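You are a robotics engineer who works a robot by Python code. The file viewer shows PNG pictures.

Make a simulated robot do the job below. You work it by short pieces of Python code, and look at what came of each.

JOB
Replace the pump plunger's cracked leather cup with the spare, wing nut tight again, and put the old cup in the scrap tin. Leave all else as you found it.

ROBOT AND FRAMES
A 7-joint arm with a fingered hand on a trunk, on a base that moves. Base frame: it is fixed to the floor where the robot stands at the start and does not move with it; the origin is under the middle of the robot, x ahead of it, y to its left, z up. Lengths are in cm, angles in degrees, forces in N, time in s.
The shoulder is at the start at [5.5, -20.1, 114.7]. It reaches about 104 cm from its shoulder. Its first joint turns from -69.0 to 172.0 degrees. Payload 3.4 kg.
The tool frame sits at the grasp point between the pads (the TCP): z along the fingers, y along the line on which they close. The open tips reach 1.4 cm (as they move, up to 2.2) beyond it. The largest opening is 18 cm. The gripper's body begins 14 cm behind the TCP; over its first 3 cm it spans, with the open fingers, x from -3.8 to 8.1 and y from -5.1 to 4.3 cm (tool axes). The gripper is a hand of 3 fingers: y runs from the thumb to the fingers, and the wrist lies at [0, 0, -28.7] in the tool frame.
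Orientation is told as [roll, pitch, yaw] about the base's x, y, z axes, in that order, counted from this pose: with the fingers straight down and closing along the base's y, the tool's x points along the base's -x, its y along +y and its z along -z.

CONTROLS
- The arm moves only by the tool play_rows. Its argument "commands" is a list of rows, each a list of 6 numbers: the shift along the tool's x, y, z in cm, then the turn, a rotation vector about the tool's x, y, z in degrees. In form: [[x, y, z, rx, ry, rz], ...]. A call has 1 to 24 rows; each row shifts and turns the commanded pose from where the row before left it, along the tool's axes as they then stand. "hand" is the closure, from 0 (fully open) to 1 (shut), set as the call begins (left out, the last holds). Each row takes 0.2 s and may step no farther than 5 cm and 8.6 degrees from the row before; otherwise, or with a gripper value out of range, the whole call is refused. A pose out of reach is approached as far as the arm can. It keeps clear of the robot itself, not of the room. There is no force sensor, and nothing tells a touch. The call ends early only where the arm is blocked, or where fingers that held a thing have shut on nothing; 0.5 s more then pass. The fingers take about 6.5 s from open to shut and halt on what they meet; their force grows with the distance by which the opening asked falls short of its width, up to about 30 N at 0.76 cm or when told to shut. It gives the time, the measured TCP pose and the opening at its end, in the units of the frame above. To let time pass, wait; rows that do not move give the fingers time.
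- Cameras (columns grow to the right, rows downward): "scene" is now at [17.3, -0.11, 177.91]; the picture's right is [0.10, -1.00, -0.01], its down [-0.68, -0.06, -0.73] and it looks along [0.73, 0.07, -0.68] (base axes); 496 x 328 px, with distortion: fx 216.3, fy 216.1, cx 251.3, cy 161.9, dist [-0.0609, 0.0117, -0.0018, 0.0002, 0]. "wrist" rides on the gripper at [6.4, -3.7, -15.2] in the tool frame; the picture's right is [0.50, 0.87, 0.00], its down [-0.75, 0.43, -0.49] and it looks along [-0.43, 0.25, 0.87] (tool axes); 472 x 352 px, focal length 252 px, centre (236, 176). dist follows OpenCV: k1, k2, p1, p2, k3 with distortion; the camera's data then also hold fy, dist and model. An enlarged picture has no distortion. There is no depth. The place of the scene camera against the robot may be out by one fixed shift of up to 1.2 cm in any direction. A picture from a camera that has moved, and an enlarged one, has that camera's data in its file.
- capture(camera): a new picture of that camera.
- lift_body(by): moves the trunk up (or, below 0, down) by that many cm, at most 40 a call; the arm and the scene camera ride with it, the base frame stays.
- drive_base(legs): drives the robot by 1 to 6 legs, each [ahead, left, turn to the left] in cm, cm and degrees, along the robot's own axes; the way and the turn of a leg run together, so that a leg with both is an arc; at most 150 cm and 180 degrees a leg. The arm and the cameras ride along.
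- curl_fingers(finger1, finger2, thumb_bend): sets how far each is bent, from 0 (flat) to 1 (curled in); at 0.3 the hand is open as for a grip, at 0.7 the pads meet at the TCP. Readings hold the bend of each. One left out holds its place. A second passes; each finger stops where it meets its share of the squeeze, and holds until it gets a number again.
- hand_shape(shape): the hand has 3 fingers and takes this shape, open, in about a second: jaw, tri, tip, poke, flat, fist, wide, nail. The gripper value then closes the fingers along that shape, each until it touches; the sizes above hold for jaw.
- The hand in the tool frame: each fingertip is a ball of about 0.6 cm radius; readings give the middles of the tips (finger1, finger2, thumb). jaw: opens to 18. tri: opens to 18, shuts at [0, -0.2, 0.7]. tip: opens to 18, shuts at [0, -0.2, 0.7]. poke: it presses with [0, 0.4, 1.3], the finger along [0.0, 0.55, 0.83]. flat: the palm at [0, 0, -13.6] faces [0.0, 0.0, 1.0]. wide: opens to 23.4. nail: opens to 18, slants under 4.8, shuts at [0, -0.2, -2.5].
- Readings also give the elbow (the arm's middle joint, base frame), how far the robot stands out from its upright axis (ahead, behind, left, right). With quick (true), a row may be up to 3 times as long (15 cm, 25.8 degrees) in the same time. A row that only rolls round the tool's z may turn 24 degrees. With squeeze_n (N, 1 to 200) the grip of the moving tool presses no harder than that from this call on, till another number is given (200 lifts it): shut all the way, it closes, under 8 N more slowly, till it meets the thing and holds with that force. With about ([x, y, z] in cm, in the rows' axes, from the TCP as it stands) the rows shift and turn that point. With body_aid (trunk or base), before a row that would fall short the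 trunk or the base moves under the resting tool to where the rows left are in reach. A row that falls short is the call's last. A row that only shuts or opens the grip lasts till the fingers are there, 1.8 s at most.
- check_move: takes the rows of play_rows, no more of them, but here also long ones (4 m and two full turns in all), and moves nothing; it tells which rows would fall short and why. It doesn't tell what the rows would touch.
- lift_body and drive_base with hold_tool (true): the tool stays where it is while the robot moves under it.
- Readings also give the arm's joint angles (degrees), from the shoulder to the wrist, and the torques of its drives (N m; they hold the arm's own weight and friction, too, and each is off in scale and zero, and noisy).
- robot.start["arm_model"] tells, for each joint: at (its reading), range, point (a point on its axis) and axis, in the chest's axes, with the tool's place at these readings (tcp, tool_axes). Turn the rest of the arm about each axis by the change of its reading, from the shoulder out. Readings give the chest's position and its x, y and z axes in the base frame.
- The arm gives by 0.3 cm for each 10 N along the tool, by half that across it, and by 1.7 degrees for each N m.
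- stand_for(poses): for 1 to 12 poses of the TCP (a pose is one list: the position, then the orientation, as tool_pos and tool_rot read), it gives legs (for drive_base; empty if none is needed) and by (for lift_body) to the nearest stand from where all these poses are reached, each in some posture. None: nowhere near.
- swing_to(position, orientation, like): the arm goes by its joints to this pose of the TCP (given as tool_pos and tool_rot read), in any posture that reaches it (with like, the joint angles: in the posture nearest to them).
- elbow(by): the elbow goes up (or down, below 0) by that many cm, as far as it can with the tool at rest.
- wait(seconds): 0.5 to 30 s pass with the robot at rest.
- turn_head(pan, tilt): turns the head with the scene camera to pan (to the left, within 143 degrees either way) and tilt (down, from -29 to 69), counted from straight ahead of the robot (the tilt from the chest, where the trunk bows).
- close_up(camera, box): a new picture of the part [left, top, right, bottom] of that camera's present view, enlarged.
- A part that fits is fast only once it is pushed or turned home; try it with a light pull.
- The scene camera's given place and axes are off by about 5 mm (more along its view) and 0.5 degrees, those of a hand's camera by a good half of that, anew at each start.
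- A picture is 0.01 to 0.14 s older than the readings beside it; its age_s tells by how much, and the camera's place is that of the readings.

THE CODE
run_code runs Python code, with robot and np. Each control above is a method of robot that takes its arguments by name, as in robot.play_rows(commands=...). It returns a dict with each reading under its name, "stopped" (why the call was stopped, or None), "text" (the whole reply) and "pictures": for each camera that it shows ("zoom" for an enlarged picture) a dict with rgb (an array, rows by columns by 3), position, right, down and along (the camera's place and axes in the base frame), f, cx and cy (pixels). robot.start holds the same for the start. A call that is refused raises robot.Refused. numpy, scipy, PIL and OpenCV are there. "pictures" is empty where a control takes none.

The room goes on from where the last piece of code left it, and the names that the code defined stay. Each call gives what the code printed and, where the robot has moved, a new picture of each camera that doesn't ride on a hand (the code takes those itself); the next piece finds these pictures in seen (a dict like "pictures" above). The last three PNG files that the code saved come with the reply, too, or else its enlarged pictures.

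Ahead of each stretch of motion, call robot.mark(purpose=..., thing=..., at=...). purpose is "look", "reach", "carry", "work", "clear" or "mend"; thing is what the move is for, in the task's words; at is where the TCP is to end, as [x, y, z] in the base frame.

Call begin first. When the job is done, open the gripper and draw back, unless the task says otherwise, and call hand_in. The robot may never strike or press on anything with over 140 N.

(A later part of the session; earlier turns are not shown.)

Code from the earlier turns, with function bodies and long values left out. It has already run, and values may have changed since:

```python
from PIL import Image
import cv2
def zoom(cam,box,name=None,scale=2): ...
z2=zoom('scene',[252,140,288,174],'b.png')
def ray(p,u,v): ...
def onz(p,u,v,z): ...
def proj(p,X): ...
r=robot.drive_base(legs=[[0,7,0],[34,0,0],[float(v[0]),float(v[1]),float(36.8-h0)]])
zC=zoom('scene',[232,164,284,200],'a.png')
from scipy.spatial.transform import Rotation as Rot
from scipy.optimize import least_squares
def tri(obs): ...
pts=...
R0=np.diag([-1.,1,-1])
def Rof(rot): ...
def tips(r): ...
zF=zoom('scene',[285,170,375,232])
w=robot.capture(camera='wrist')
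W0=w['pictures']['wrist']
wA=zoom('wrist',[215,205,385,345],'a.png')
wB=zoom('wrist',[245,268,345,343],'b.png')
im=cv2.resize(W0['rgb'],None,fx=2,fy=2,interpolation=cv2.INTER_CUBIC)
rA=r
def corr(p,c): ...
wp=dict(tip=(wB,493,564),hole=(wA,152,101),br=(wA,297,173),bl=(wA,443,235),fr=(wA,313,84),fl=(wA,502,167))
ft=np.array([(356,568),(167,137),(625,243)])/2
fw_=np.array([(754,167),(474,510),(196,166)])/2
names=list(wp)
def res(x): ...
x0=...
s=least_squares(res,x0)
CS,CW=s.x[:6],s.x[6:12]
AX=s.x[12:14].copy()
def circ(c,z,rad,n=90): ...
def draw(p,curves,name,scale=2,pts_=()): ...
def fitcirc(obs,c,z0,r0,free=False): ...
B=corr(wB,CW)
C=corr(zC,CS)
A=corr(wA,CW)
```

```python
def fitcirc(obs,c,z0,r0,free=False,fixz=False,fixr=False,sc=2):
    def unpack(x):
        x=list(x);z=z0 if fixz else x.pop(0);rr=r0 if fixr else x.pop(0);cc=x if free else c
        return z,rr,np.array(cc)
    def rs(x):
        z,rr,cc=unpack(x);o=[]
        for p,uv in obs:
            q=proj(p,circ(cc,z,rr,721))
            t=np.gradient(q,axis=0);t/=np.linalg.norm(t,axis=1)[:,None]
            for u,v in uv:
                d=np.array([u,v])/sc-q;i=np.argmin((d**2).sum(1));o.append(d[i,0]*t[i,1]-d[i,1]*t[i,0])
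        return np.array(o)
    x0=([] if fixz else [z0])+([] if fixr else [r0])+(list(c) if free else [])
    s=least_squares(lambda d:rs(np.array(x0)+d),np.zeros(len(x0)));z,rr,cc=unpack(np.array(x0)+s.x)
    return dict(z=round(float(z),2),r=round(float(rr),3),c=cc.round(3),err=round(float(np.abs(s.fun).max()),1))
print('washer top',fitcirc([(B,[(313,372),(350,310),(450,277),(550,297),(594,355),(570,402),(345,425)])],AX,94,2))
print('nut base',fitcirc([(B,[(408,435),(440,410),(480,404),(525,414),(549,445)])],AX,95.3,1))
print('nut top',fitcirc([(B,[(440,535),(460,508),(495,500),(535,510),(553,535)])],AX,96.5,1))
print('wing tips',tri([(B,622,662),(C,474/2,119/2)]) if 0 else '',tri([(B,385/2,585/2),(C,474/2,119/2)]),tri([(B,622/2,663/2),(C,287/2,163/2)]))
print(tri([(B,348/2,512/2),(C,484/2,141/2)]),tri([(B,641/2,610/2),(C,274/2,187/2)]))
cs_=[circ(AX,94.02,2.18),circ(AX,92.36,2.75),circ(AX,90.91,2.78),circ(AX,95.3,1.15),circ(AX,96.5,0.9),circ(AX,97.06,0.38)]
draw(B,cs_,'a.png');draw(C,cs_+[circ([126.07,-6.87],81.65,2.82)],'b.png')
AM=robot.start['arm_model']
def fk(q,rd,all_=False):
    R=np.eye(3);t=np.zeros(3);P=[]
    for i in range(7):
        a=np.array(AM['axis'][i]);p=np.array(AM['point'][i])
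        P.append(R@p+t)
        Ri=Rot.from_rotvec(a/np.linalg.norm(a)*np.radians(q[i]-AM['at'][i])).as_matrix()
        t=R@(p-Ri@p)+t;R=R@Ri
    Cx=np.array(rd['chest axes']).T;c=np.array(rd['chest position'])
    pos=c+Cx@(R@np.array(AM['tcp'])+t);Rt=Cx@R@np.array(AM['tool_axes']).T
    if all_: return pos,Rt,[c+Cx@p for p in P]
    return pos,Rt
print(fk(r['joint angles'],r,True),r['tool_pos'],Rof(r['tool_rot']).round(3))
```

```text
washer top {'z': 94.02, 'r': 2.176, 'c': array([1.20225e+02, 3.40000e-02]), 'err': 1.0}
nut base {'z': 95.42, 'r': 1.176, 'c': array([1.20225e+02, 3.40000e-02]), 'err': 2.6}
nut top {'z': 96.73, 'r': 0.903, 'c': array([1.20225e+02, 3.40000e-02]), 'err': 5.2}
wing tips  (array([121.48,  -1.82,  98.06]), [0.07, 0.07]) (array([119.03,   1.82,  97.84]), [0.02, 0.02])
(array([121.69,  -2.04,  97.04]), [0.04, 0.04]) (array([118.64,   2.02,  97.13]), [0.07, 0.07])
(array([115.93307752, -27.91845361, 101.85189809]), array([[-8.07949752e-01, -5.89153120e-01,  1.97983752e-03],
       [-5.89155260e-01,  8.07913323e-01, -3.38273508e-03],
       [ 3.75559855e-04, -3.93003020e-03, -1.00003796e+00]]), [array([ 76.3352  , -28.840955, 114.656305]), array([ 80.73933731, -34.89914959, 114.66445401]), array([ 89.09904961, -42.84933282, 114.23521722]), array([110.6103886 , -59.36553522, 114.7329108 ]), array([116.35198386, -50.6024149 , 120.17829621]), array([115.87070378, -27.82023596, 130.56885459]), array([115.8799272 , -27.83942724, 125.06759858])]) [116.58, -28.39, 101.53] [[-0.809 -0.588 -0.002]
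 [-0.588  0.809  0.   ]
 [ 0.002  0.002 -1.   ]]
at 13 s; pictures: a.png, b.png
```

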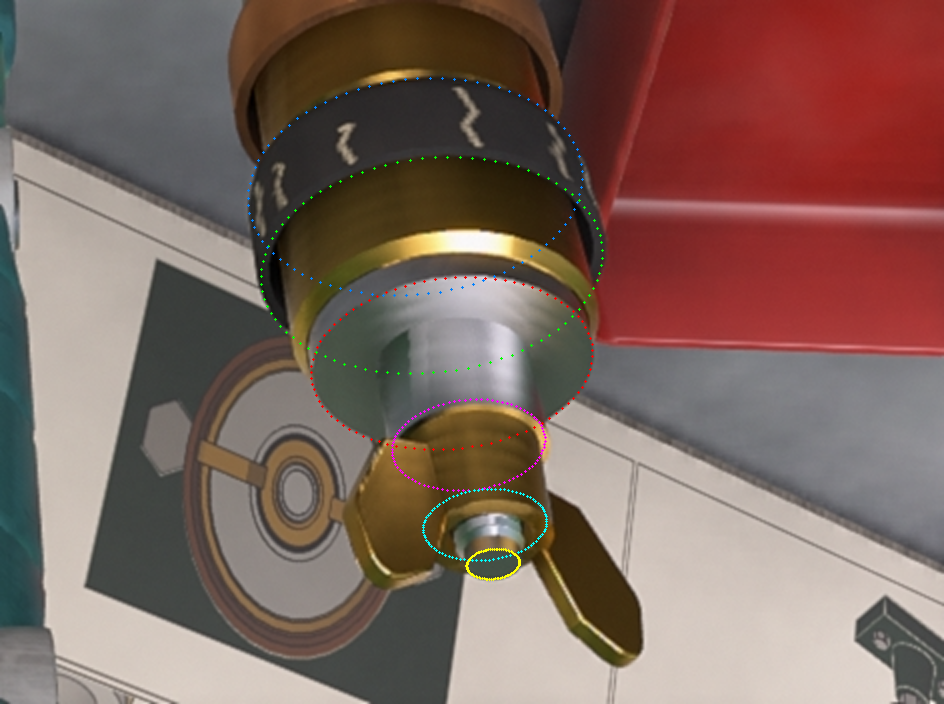

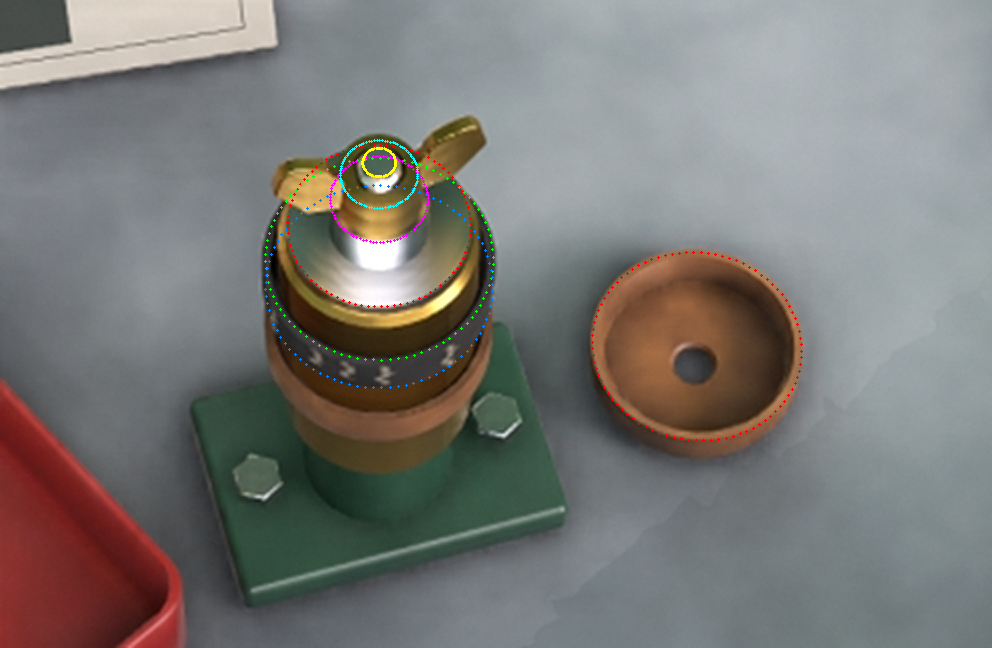

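```python
def Ryaw(y): return Rof([0,0,y])
def ik(pos,R,rd,ez=None,q0=None):
    q0=np.array(rd['joint angles'] if q0 is None else q0,float)
    def rs(q):
        p,Rt,P=fk(q,rd,True)
        return np.r_[p-pos,Rot.from_matrix(R.T@Rt).as_rotvec()*50,(0 if ez is None else P[3][2]-ez),(q-q0)*1e-4]
    s=least_squares(rs,q0);return s.x.round(1),round(s.cost,3)
for z in (97,101.5):
  for ez in (105,110,115,120):
    print(z,ez,ik(np.r_[AX,z],Ryaw(36),r,ez))
for ez in (95,105,115): print(ik(np.array([126,-7,81.5]),Ryaw(36),r,ez))
CP=np.array(r['tool_pos'],float);CR=Rof(r['tool_rot'])
def rowsfor(poses,p=None,R=None):
    p=CP if p is None else p;R=CR if R is None else R;rows=[]
    for pn,Rn in poses:
        rows.append([float(x) for x in np.r_[R.T@(np.array(pn)-p),np.degrees(Rot.from_matrix(R.T@Rn).as_rotvec())]]);p,R=np.array(pn),Rn
    return rows
for y0 in (5.5,65.5):
    poses=[(np.r_[AX,101.5],Ryaw(y0)),(np.r_[AX,97],Ryaw(y0))]+[(np.r_[AX,97],Ryaw(y0+30*k)) for k in range(1,12)]
    print(robot.check_move(commands=rowsfor(poses))['text'])
M=np.stack([W0['right'],W0['down'],W0['along']],1)
print(CR.T@M,CR.T@(W0['position']-CP))
```

```text
97 105 (array([  76.5,   29. ,  -38.6,   87.5, -114.8,  127.8,  131.6]), np.float64(0.0))
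97 110 (array([  85.4,   35.4,  -55. ,   86.7, -102.2,  117.4,  135.5]), np.float64(0.0))
97 115 (array([ 95.5,  39.2, -71.4,  86.4, -92.2, 107.8, 136.7]), np.float64(0.0))
97 120 (array([106.4,  40.8, -88.1,  86.5, -83.1,  98.6, 136.4]), np.float64(0.0))
101.5 105 (array([  76.8,   22.5,  -28. ,   85.8, -123.6,  138. ,  127.3]), np.float64(0.0))
101.5 110 (array([  85.2,   31. ,  -45.7,   84.4, -106.6,  126.2,  134. ]), np.float64(0.0))
101.5 115 (array([ 94.8,  36.3, -62.7,  83.9, -94.7, 115.8, 136.2]), np.float64(0.0))
101.5 120 (array([105.4,  39.2, -79.8,  83.9, -84.8, 106.2, 136.1]), np.float64(0.0))
(array([  54.1,   35.7,  -26.8,   90.1, -128.8,  118.6,  114.8]), np.float64(0.0))
(array([  73.2,   48.3,  -61.1,   88. , -106. ,   99.9,  124.4]), np.float64(0.0))
(array([ 98.6,  50.8, -99.4,  87.6, -88.5,  82.1, 126.6]), np.float64(0.0))
every row is in reach
fingertips at the last pose, as now bent (base frame): [[114.4, 7.8, 96.4], [129.5, 1.0, 96.4], [116.0, -8.7, 96.4]]
would fall short: row 12, 13 (row 12: joint 7 at its end (1 is at the shoulder); short by 0.0 cm and 20.0 degrees; another posture of the arm reaches the last pose; with body_aid the robot looks for a place from which the rows are in reach)
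fingertips at the last pose, as now bent (base frame): [[110.4, -0.9, 96.4], [123.9, 8.8, 96.4], [125.6, -7.8, 96.4]]
[[ 4.99871331e-01 -7.54316071e-01 -4.25510212e-01]
 [ 8.66132888e-01  4.35113694e-01  2.46045938e-01]
 [-4.15877658e-04 -4.91558611e-01  8.70889428e-01]] [  6.40805141  -3.61864771 -15.2751781 ]
at 13 s; pictures: scene
```

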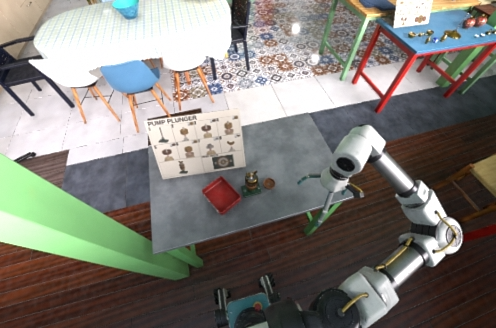

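```python
CY=36.0;LOG=[]
def path(wps,v=3.5,w=8.0,nmin=2,blend=0.0):
    """wps: (x,y,z,yaw); smooth start and stop; corners rounded by blend cm"""
    P=[np.r_[CP,CY]]+[np.array(x,float) for x in wps]
    Q=[P[0]]
    for i in range(1,len(P)-1):
        a,b,c=P[i-1:i+2]
        if blend>0:
            fa=min(0.5,blend/max(np.linalg.norm((a-b)[:3]),1e-6));fc=min(0.5,blend/max(np.linalg.norm((c-b)[:3]),1e-6))
            s0=b+(a-b)*fa;s1=b+(c-b)*fc
            for t in np.linspace(0,1,9):Q.append((1-t)**2*s0+2*t*(1-t)*b+t*t*s1)
        else: Q.append(b)
    Q.append(P[-1]);Q=np.array(Q)
    d=np.diff(Q,axis=0);L=np.maximum(np.linalg.norm(d[:,:3],axis=1)/v,np.abs(d[:,3])/w)+1e-9
    S=np.r_[0,np.cumsum(L)];n=max(nmin,int(np.ceil(S[-1])))
    while True:
        k=np.arange(n);wt=np.minimum(1,np.minimum(k+1,n-k)/2.5)
        if wt.sum()>=S[-1]-1e-6:break
        n+=1
    s=np.cumsum(wt)/wt.sum()*S[-1]
    return np.stack([np.interp(s,S,Q[:,j]) for j in range(4)],1)
def show(r):
    print('t',r['time_s'],'pos',r['tool_pos'],'rot',r['tool_rot'],'cmd',CP.round(2),round(CY,1),'open',r['opening'],'\n  tips',r['fingertips'],'\n  q',r['joint angles'],'tau',r['joint torques'],'stopped',r['stopped'])
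def play(T,quiet=False,**kw):
    global CP,CR,CY,r
    T=np.array(T,float)
    for i in range(0,len(T),24):
        t=T[i:i+24];rows=rowsfor([(x[:3],Ryaw(x[3])) for x in t])
        rows=[[0.0 if abs(a)<1e-7 else a for a in row] for row in rows]
        r=robot.play_rows(commands=rows,**kw);kw={}
        CP,CY=t[-1,:3].copy(),float(t[-1,3]);CR=Ryaw(CY)
        if r['stopped']:
            print(r['text']);CP=np.array(r['tool_pos'],float);CR=Rof(r['tool_rot']);y=r['tool_rot'][2]
            est=172-r['joint angles'][6];CY=y+360*round((est-y)/360);break
    LOG.append((CP.copy(),CY,{k:v for k,v in r.items() if k!='pictures'}))
    if not quiet: show(r)
    return r
def hold(n=1,**kw): return play([np.r_[CP,CY]]*n,**kw)
def mark(p,t,at): robot.mark(purpose=p,thing=t,at=[round(float(x),2) for x in at[:3]])
def H(op): return float(1-op/18)
PTC=np.array([6.4,-3.695,-15.2])
MTC=np.array([[0.5,0.866025,0],[-0.7543,0.4355,-0.4912],[-0.4254,0.2456,0.8710]]).T
def toolof(p):
    M=np.stack([p['right'],p['down'],p['along']],1);R=M@MTC.T
    return np.array(p['position'])-R@PTC,R
def wz(box=(156,116,316,236),name=None):
    p=zoom('wrist',box,name);t,R=toolof(p)
    print('cam tool',t.round(3),Rot.from_matrix(R@R0).as_euler('xyz',degrees=True).round(2))
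    return p
mark('reach','wing nut',[*AX,97.3])
play(path([(*AX,101.3,5.5)],v=2.0),hand=H(7.0))
print(r['pictures'].keys())
w1=wz((146,70,326,205),'a.png');r1=r
w1f=robot.capture(camera='wrist')['pictures']['wrist']
draw(corr(w1f,CW),[circ(AX,94.02,2.18),circ(AX,97.06,.38)],'b.png',pts_=tips(r))
```

```text
t 16.9 pos [119.93, -0.06, 101.18] rot [-0.3, 0.2, 5.9] cmd [1.2022e+02 3.0000e-02 1.0130e+02] 5.5 open 6.93 
  tips [[3.54, 2.09, 0.71], [-3.57, 2.1, 0.69], [0.05, -4.12, 0.66]] 
  q [110.6, 39.2, -87.8, 84.8, -80.4, 102.1, 167.1] tau [20.93, -2.63, 6.33, -1.23, 1.17, 0.11, -0.28] stopped None
dict_keys([])
cam tool [1.20065e+02 8.50000e-02 1.01383e+02] [-0.28  0.09  5.69]
at 17 s; pictures: scene, a.png, b.png
```

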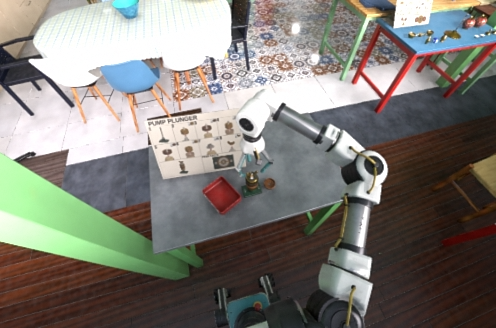

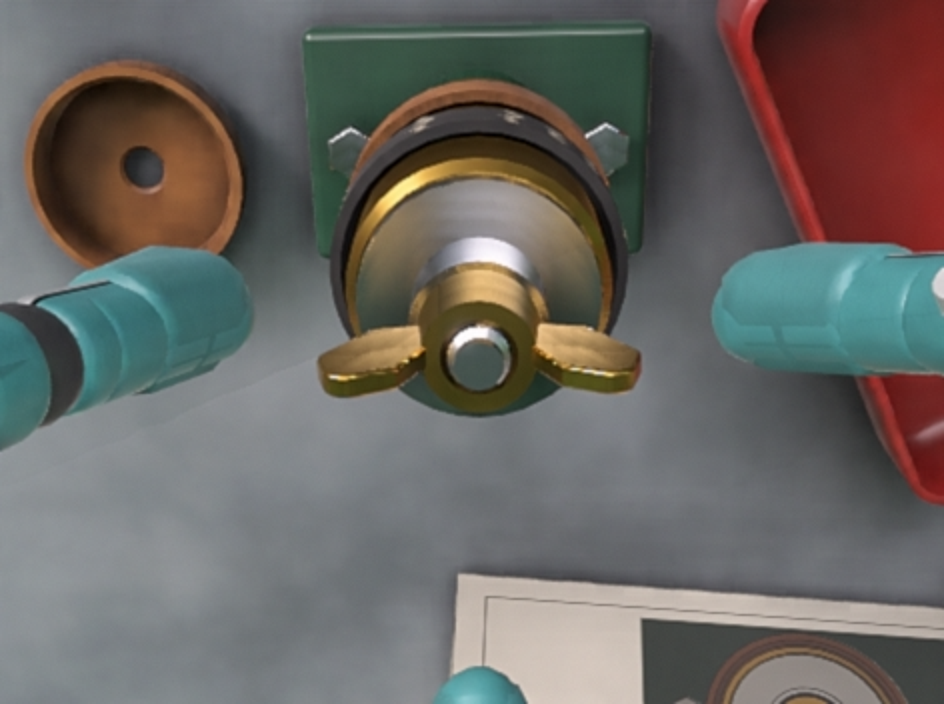

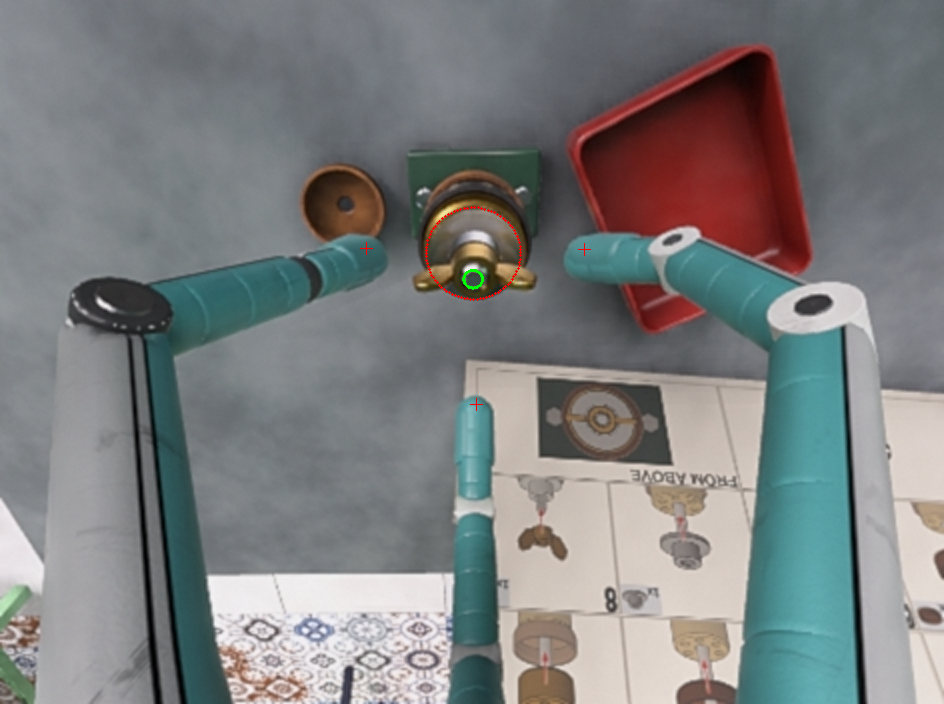

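```python
s1=zoom('scene',[222,148,288,192],'a.png')
print({k:v for k,v in s1.items() if k!='rgb'})
def intool(p,c=None):
    q=dict(p);q['position']=PTC.copy();q['right'],q['down'],q['along']=MTC.T
    return corr(q,CW if c is None else c)
def ball(p,c,rad=0.6):
    d=np.array(c)-p['position'];d/=np.linalg.norm(d);a=np.cross(d,[1,0,0]);a/=np.linalg.norm(a);b=np.cross(d,a)
    t=np.linspace(0,2*np.pi,50);return np.array(c)+rad*(np.outer(np.cos(t),a)+np.outer(np.sin(t),b))
w1b=wz((156,108,316,228))
T=intool(w1b);draw(T,[ball(T,c) for c in r['fingertips']],'b.png')
w1c=wz((197,97,277,157),'c.png')
```

```text
{'position': array([ 78.51, -15.08, 175.72]), 'right': array([ 0.3598, -0.933 , -0.0029]), 'down': array([-0.7938, -0.3045, -0.5265]), 'along': array([ 0.4904,  0.1917, -0.8502]), 'f': 1589.3, 'cx': 220.9, 'cy': 102.0, 'age_s': 0.049}
cam tool [1.20065e+02 8.50000e-02 1.01383e+02] [-0.28  0.09  5.69]
cam tool [1.20065e+02 8.50000e-02 1.01383e+02] [-0.28  0.09  5.69]
at 17 s; pictures: a.png, b.png, c.png
```

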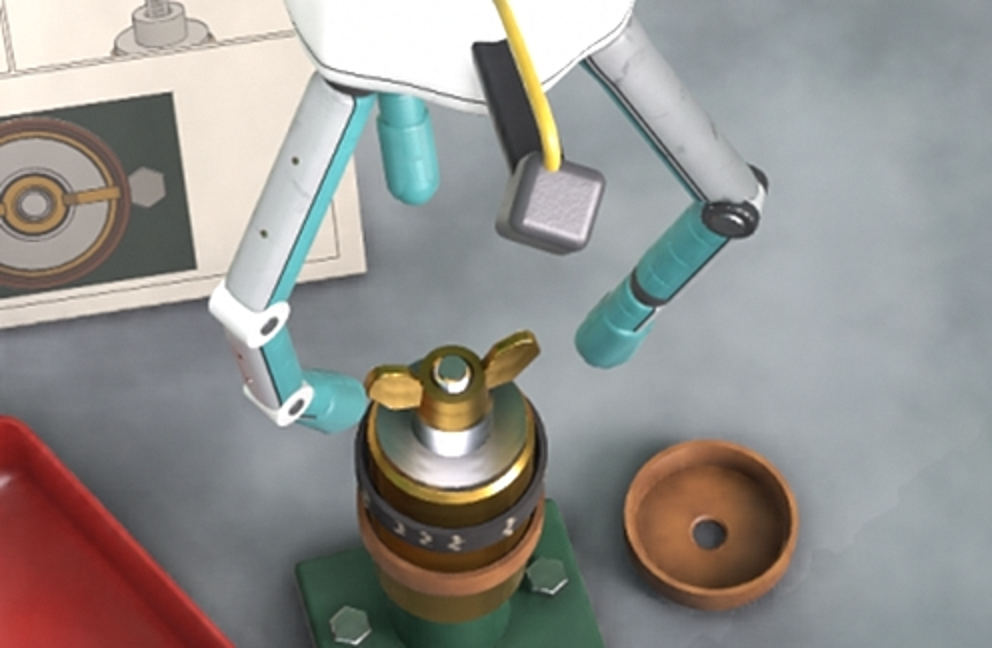

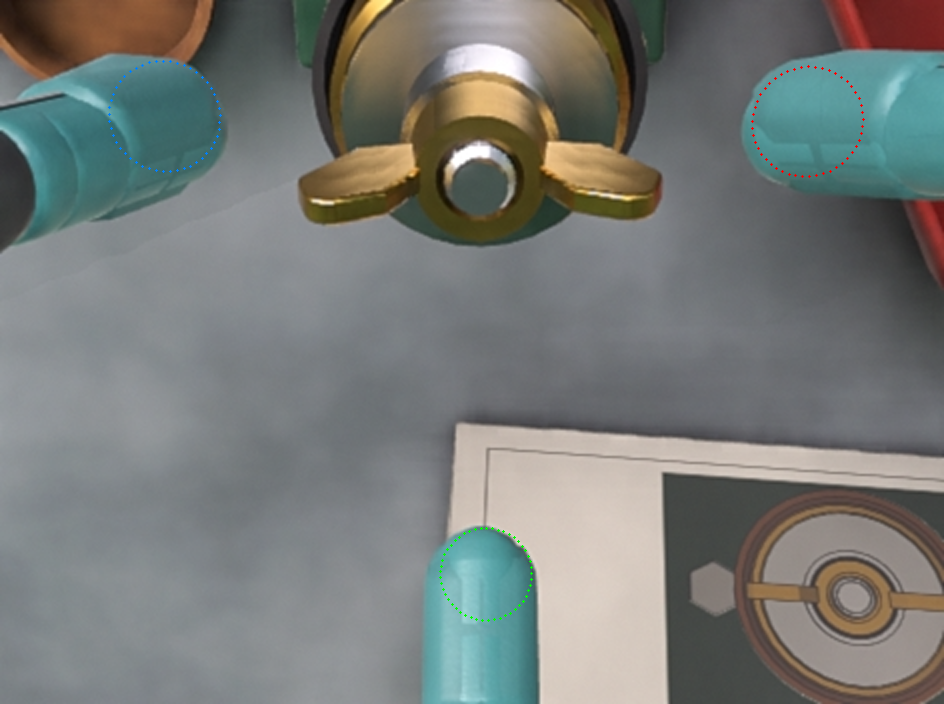

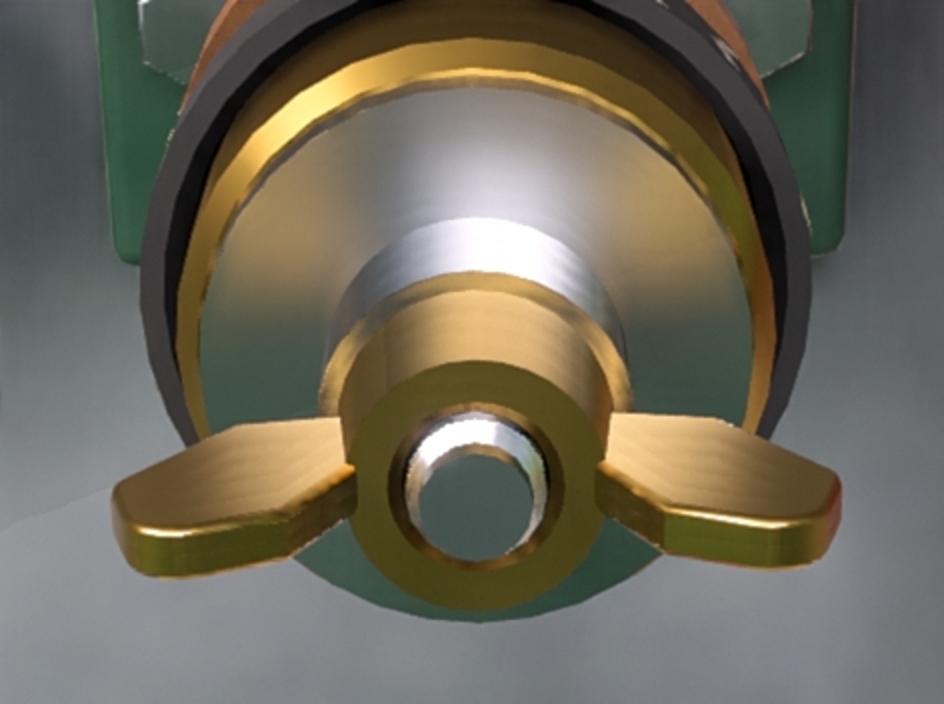

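```python
OBS={n:[('s',z2,*pts[n][0],5),('s',zC,*pts[n][1],2),('w',*wp[n],2)] for n in names}
OBS['tip']+=[('w',w1c,475.5,508,3),('s',s1,452,369,2)]
OBS['hole']+=[('w',w1,143,170,1.5),('s',s1,708,533,2)]
OBS['fr']+=[('w',w1,306,27,2)];OBS['fl']+=[('w',w1,649,21,2)]
FOBS=[(W0,rA['fingertips'],[(754,167),(474,510),(196,166)],2),(w1b,r1['fingertips'],[(802,122),(481,574),(168,121)],2)]
def res(x):
    cs,cw=x[:6],x[6:12];X=x[12:].reshape(-1,3);o=[]
    o+=list(cs[:3]/0.8)+list(cs[3:]/0.4)+list(cw[:3]/0.2)+list(cw[3:]/0.2)
    o+=list(((proj(corr(zF,cs),tips(rA))-ft)/2).ravel())
    for p,t,uv,sg in FOBS:o+=list(((proj(intool(p,cw),t)-np.array(uv)/2)/sg).ravel())
    for n,Xi in zip(names,X):
        for k,p,u,v,sg in OBS[n]: o+=list((proj(corr(p,cs if k=='s' else cw),Xi)[0]-np.array([u,v])/2)/sg)
    return np.array(o)
s=least_squares(res,s.x);print(s.cost,s.x[:12].round(2));np.set_printoptions(suppress=True)
for n,X in zip(names,s.x[12:].reshape(-1,3)):print(n,X.round(2))
CS,CW=s.x[:6],s.x[6:12];TIP=s.x[12:15].copy();AX=TIP[:2].copy()
t,R=toolof(w1c);print('tip in tool',R.T@(TIP-t))
T=intool(w1c);print(onz(T,475.5/2,508/2,(R.T@(TIP-t))[2]))
Wc=corr(w1c,CW)
a=onz(Wc,160/2,555/2,TIP[2]+.9);b=onz(Wc,790/2,545/2,TIP[2]+.9);print(a,b,np.degrees(np.arctan2(*(a-b)[1::-1])))
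print('nut top',fitcirc([(Wc,[(476,360),(400,382),(552,382),(476,610),(390,578),(565,578)])],AX,96.6,1))
print('nut base',fitcirc([(Wc,[(476,270),(318,410),(633,405),(365,315),(588,315)])],AX,95.4,1))
print('washer',fitcirc([(Wc,[(476,86),(200,340),(752,340),(476,622),(290,150),(665,152)])],AX,94,2.2))
```

```text
5.258924314773945 [ 0.51 -0.59  0.3   0.25  0.17 -0.02 -0.11 -0.06 -0.04  0.01 -0.03  0.06]
tip [120.21   0.15  97.07]
hole [126.15  -6.78  80.34]
br [122.21  -2.45  81.68]
bl [118.24   2.86  81.66]
fr [120.44  -5.09  80.31]
fl [115.25   1.97  80.18]
tip in tool [-0.15980136  0.06827306  4.31499111]
[-0.1541674   0.07619163  4.31499111]
[121.4405042   -1.58277921  97.96684279] [118.90320101   1.82454552  97.96684279] -53.32636731588116
nut top {'z': 96.66, 'r': 0.943, 'c': array([120.213,   0.147]), 'err': 1.2}
nut base {'z': 95.36, 'r': 1.188, 'c': array([120.213,   0.147]), 'err': 1.0}
washer {'z': 93.94, 'r': 2.204, 'c': array([120.213,   0.147]), 'err': 1.8}
at 17 s; pictures: none, as the robot has not moved
```

```python
RC=np.array([120.37,0.10])
mark('reach','wing nut',[*RC,96.85])
play(path([(*RC,96.85,6.5)],v=1.5),hand=H(3.8))
w2=wz((176,118,296,208),'a.png');r2=r
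hold(1,hand=1.0,squeeze_n=30)
w3=wz((176,118,296,208),'b.png');r3=r
print(r['text'])
```

```text
t 18.5 pos [120.1, 0.07, 97.08] rot [-0.2, -0.3, 6.3] cmd [120.37   0.1   96.85] 6.5 open 3.69 
  tips [[2.32, 1.29, 0.74], [-2.06, 1.28, 0.71], [-0.07, -2.49, 0.83]] 
  q [107.2, 40.3, -88.8, 87.2, -83.0, 98.4, 167.2] tau [19.76, -2.12, 6.34, -1.02, 1.06, -0.01, -0.3] stopped None
cam tool [120.168   0.105  97.136] [-0.16 -0.41  6.31]
t 20.6 pos [120.11, 0.07, 97.08] rot [-0.1, -0.1, 6.4] cmd [120.37   0.1   96.85] 6.5 open 1.81 
  tips [[1.22, 0.6, 0.7], [-0.99, 0.43, 0.57], [0.01, -1.32, 0.54]] 
  q [107.1, 40.4, -88.8, 87.3, -82.9, 98.3, 167.0] tau [21.07, -2.11, 7.26, -2.12, 0.64, -0.24, -0.3] stopped None
cam tool [120.129   0.023  97.013] [ 0.01 -0.11  6.52]
time_s: 20.6
tool_pos: [120.11, 0.07, 97.08]
tool_rot: [-0.1, -0.1, 6.4]
opening: 1.81
shape: jaw
bend: [0.67, 0.68, 0.65]
fingertips: [[1.22, 0.6, 0.7], [-0.99, 0.43, 0.57], [0.01, -1.32, 0.54]]
joint angles: [107.1, 40.4, -88.8, 87.3, -82.9, 98.3, 167.0]
joint torques: [21.07, -2.11, 7.26, -2.12, 0.64, -0.24, -0.3]
elbow: [118.92, -35.19, 120.74]
joints allow a turn about the tool's z of: [0.0, -330.0]
trunk travel left (down, up): [-25.5, 28.8]
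robot x, y, heading: [64.6, -21.6, 35.6]
stands out: [68.0, 27.5, 26.7, 50.4]
chest position: [67.87, -20.05, 114.95]
chest axes: [[0.8024, 0.5845, -0.1206], [-0.5884, 0.8086, 0.0039], [0.0997, 0.0678, 0.9927]]
head pan, tilt: [-15.0, 57.9]
at 21 s; pictures: scene, a.png, b.png
```

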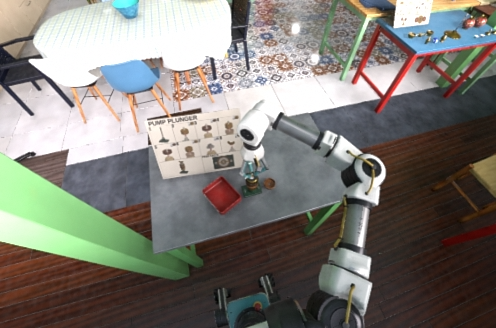

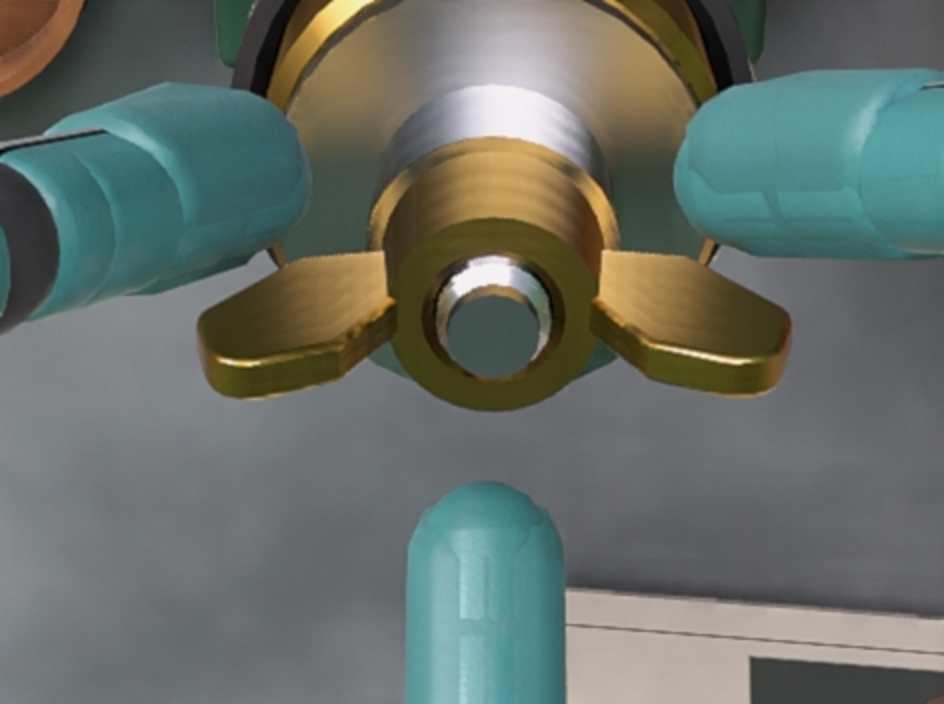

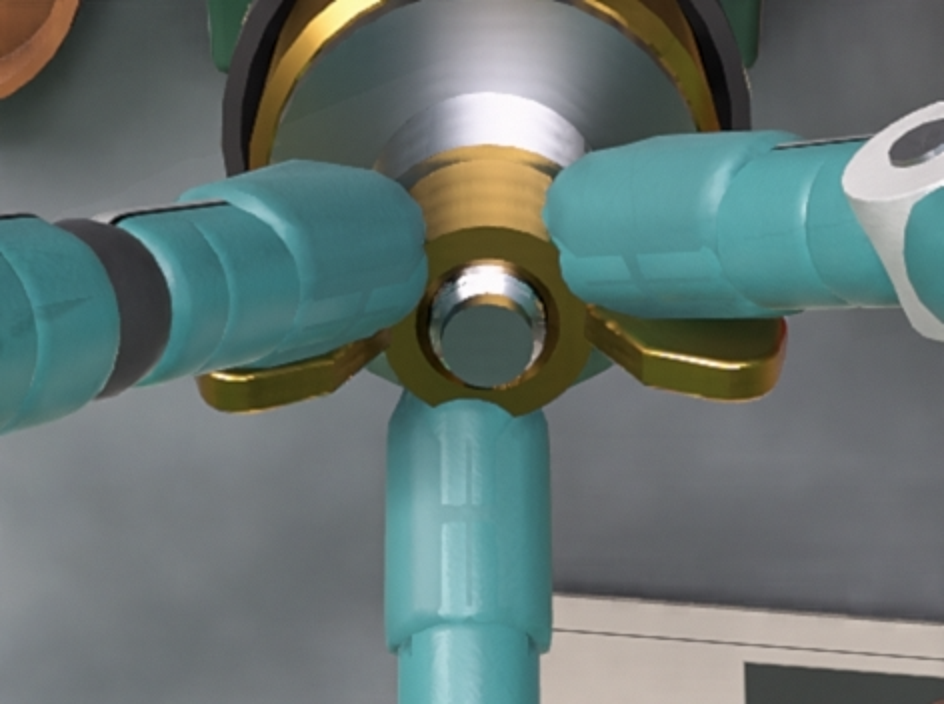

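```python
mark('work','wing nut',[*RC,97.1])
play(path([(*RC,96.9,66.5)],w=8))
w4=wz((176,118,296,208),'a.png');r4=r
```

```text
t 23.1 pos [120.06, 0.27, 96.95] rot [0.1, -0.1, 66.4] cmd [120.37   0.1   96.9 ] 66.5 open 1.8 
  tips [[1.22, 0.6, 0.7], [-1.03, 0.71, 0.68], [0.01, -1.21, 0.46]] 
  q [106.2, 40.4, -87.0, 87.1, -83.5, 99.2, 107.1] tau [20.71, -2.43, 6.43, -1.78, 0.38, -0.32, -0.3] stopped None
cam tool [120.139   0.11   97.008] [ 0.09 -0.19 66.3 ]
at 23 s; pictures: scene, a.png
```

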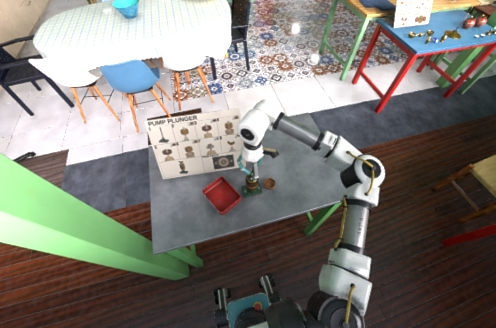

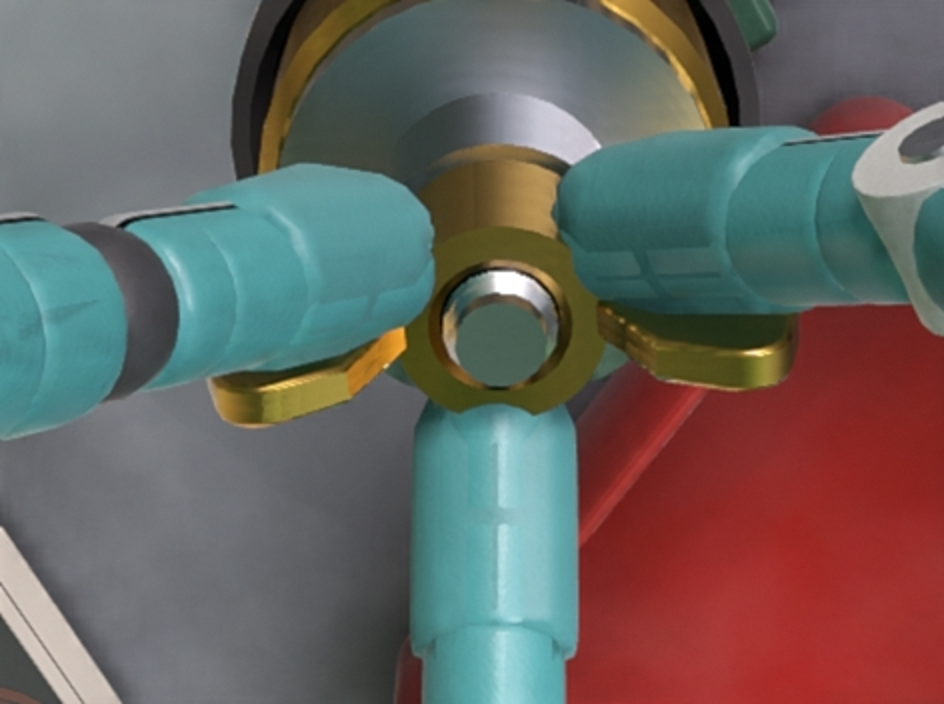

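```python
def spin(y1,dz=0.0,w=22.0,dxy=(0,0)):
    """roll about the tool axis; the small shift rides on the first and last rows"""
    d=y1-CY;sg=np.sign(d);a=abs(d)
    if a<=40: return path([(CP[0]+dxy[0],CP[1]+dxy[1],CP[2]+dz,y1)])
    n=int(np.ceil((a-16)/w));st=np.r_[8,np.full(n,(a-16)/n),8]
    f=np.r_[np.full(n+1,0.5),1]
    return np.stack([CP[0]+f*dxy[0],CP[1]+f*dxy[1],CP[2]+f*dz,CY+sg*np.cumsum(st)],1)
mark('work','wing nut',[*RC,97.1])
play(spin(306.5,dz=0.2))
w5=wz((176,118,296,208),'a.png');r5=r
s5=zoom('scene',[232,164,272,191],'b.png')
```

```text
t 26.4 pos [120.29, -0.06, 97.12] rot [-0.4, -0.2, -53.6] cmd [120.37   0.1   97.1 ] 306.5 open 1.6 
  tips [[1.43, 0.12, 0.75], [0.85, 1.11, 0.18], [0.02, -1.36, 0.48]] 
  q [102.6, 39.8, -81.6, 86.6, -86.4, 102.8, -132.9] tau [22.17, -3.16, 7.59, -1.51, 0.56, -0.88, -0.33] stopped None
cam tool [120.274  -0.149  97.115] [ -0.3   -0.39 -53.53]
at 26 s; pictures: scene, a.png, b.png
```

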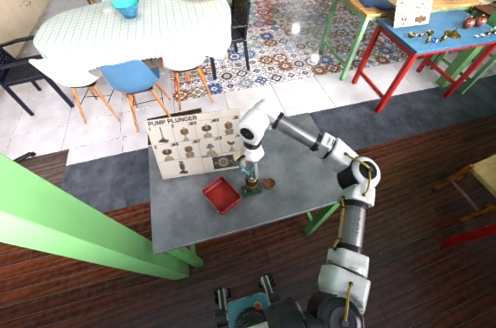

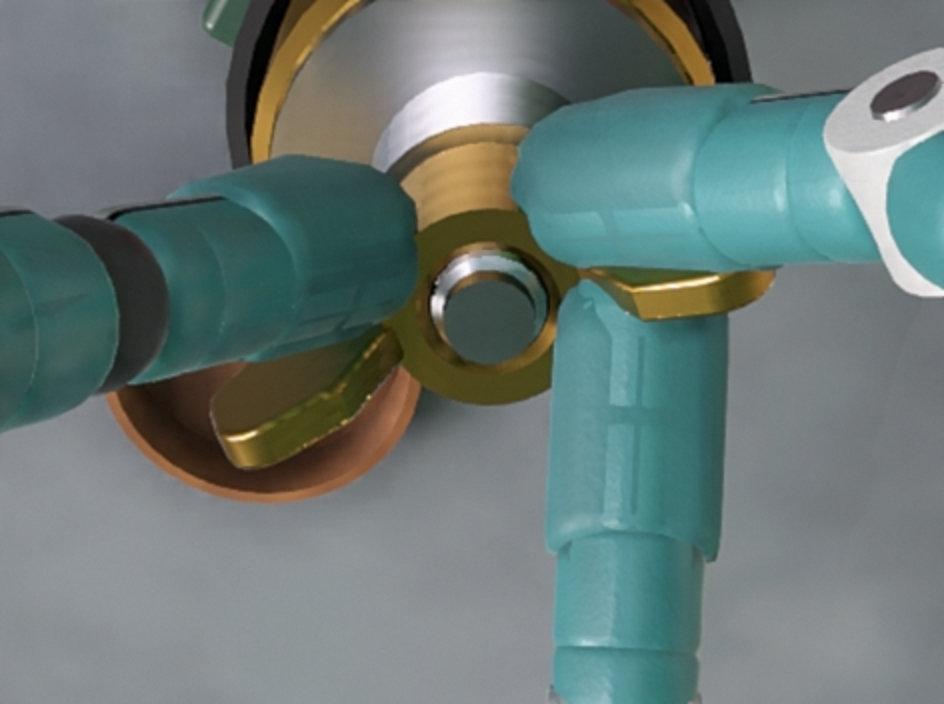

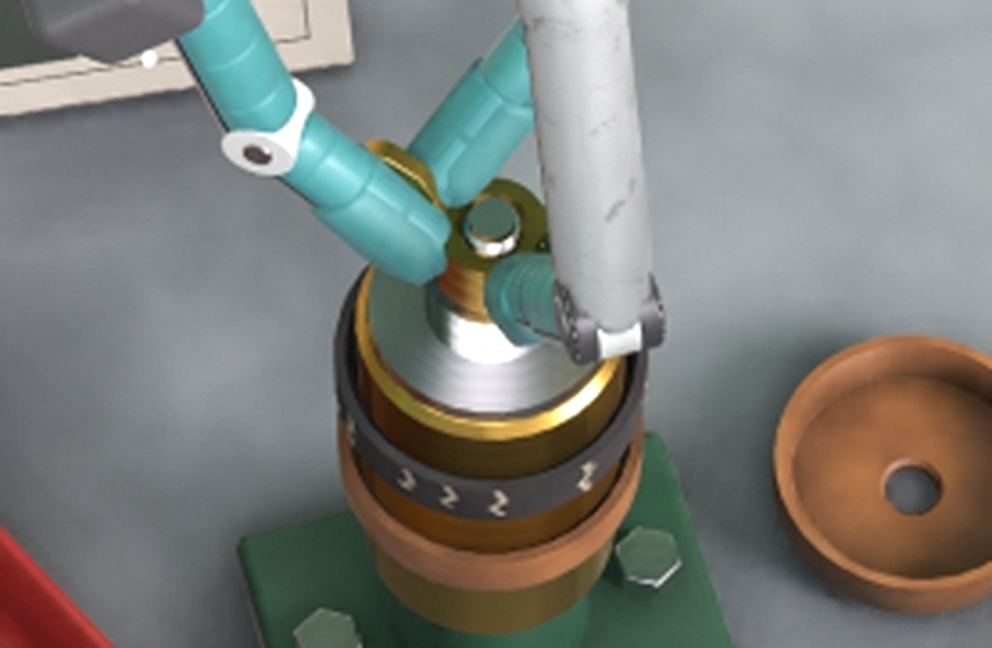

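```python
mark('work','wing nut',[*RC,96.9])
hold(1,hand=H(6.2))
w6=wz((196,122,276,182),'a.png');r6=r
play(spin(48.7,dz=-0.35))
w7=wz((196,122,276,182),'b.png');r7=r
s7=zoom('scene',[232,164,272,191],'c.png')
```

```text
t 28.2 pos [120.21, 0.18, 97.12] rot [0.0, -0.2, -53.8] cmd [120.37   0.1   97.1 ] 306.5 open 6.14 
  tips [[3.29, 1.93, 0.72], [-3.27, 1.97, 0.7], [0.1, -3.74, 0.74]] 
  q [102.6, 39.8, -81.6, 86.8, -86.5, 102.6, -132.5] tau [20.62, -2.48, 6.37, -0.48, 1.03, 0.03, -0.27] stopped None
cam tool [120.107   0.173  97.256] [ -0.18  -0.23 -53.69]
t 31.4 pos [120.05, 0.05, 96.82] rot [-0.3, 0.2, 48.5] cmd [120.37   0.1   96.75] 48.7 open 6.2 
  tips [[3.24, 1.77, 0.73], [-3.27, 1.97, 0.7], [0.1, -3.74, 0.74]] 
  q [106.5, 40.1, -88.0, 86.9, -83.3, 98.9, 124.9] tau [19.94, -2.67, 6.13, -1.0, 0.9, 0.07, -0.27] stopped None
cam tool [120.239   0.205  96.914] [-0.15  0.15 48.49]
at 31 s; pictures: scene, a.png, b.png, c.png
```

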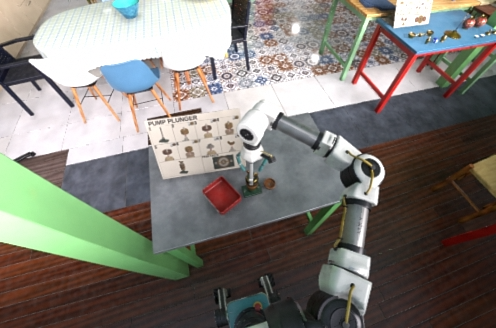

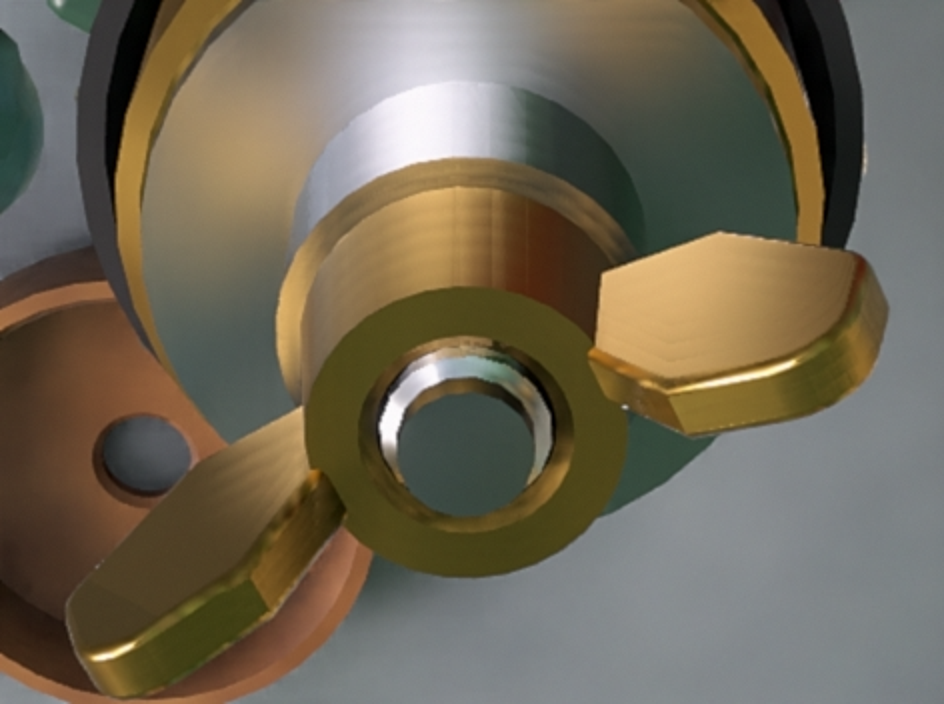

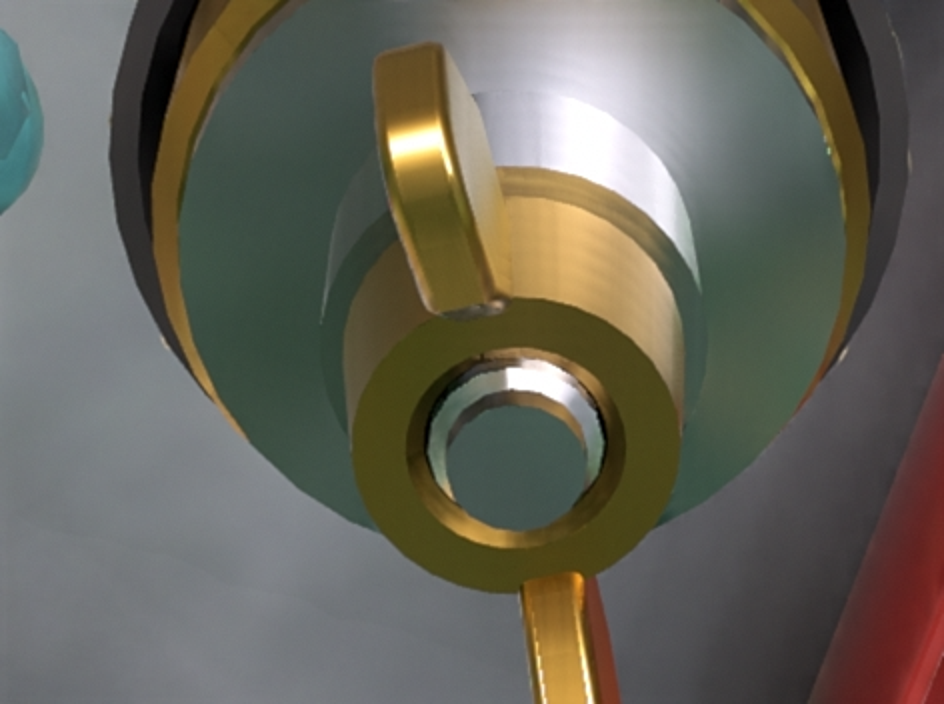

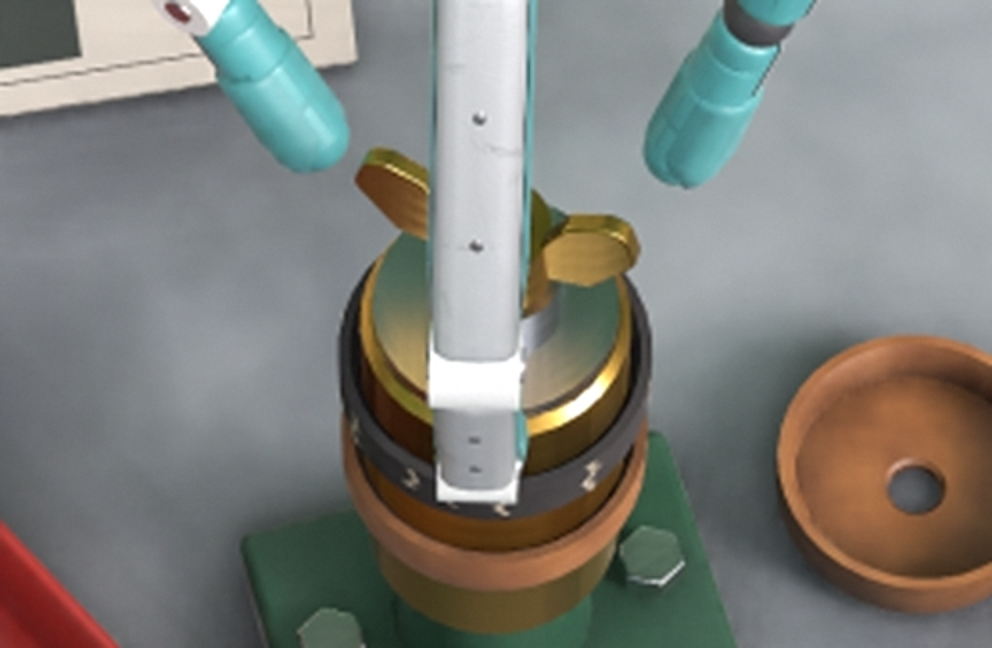

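```python
for p,tp_,wings,top in ((w6,(466,455),((150,662),(822,382)),[(466,287),(305,432),(627,432),(466,577)]),(w7,(517,468),((415,140),(560,690)),[(517,297),(352,446),(682,446),(500,592)])):
    Wc=corr(p,CW);X=onz(Wc,tp_[0]/2,tp_[1]/2,TIP[2]);t,R=toolof(p)
    print('tip',X.round(3),'tool',(R.T@(X-t)).round(3),'base offs',(X-t).round(3))
    a,b=[onz(Wc,u/2,v/2,TIP[2]+1.0) for u,v in wings];print(np.degrees(np.arctan2(*(a-b)[1::-1]))%180)
    print(fitcirc([(Wc,top)],X[:2],96.7,.95))
Wc=corr(w1c,CW);X=onz(Wc,475.5/2,508/2,TIP[2]);print(fitcirc([(Wc,[(476,360),(400,382),(552,382),(476,610),(390,578),(565,578)])],X[:2],96.6,1))
```

```text
tip [120.077   0.018  97.067] tool [-0.107 -0.115  0.19 ] base offs [-0.029 -0.156 -0.189]
91.50412605366365
{'z': 96.81, 'r': 0.941, 'c': array([120.077,   0.018]), 'err': 0.2}
tip [120.096   0.184  97.067] tool [ 0.111  0.093 -0.153] base offs [-0.143 -0.021  0.153]
92.03557124531993
{'z': 96.82, 'r': 0.943, 'c': array([120.096,   0.184]), 'err': 0.7}
{'z': 96.66, 'r': 0.943, 'c': array([120.206,   0.154]), 'err': 0.7}
at 31 s; pictures: none, as the robot has not moved
```

```python
RC=np.array([120.29,0.04])
mark('work','wing nut',[*RC,97.1])
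play(path([(*RC,96.75,31.8)]),hand=H(4.0),squeeze_n=9)
hold(1,hand=1.0)
w8=wz((176,110,296,200),'a.png')
play(spin(331.8,dz=0.35))
w9=wz((176,110,296,200),'b.png')
```

```text
t 32.7 pos [120.15, 0.07, 96.9] rot [-0.1, 0.2, 31.7] cmd [120.29   0.04  96.75] 31.8 open 3.8 
  tips [[2.27, 1.29, 0.66], [-2.21, 1.34, 0.74], [0.08, -2.59, 0.84]] 
  q [106.7, 40.3, -88.2, 87.0, -83.0, 98.8, 141.8] tau [19.87, -2.98, 6.37, -1.34, 1.13, 0.05, -0.29] stopped None
t 34.1 pos [120.09, -0.05, 96.89] rot [-0.1, 0.3, 31.7] cmd [120.29   0.04  96.75] 31.8 open 1.41 
  tips [[1.35, 0.76, 0.88], [-1.09, 0.72, 0.75], [0.03, -1.29, 0.68]] 
  q [106.6, 40.3, -88.2, 87.0, -83.0, 98.8, 141.6] tau [20.21, -2.14, 6.41, -1.18, 0.98, -0.13, -0.29] stopped None
cam tool [120.164   0.104  96.953] [-0.02  0.15 31.6 ]
t 37.7 pos [119.91, -0.1, 96.99] rot [-0.2, -0.2, -28.3] cmd [120.29   0.04  97.1 ] 331.8 open 1.35 
  tips [[1.29, 0.61, 0.76], [-1.23, 0.55, 0.69], [0.03, -1.29, 0.68]] 
  q [101.9, 39.9, -80.4, 87.4, -87.0, 103.3, -157.6] tau [22.97, -1.67, 8.09, -1.14, 0.66, -0.42, -0.35] stopped None
cam tool [120.135   0.016  97.104] [ -0.1   -0.26 -28.21]
at 38 s; pictures: scene, a.png, b.png
```

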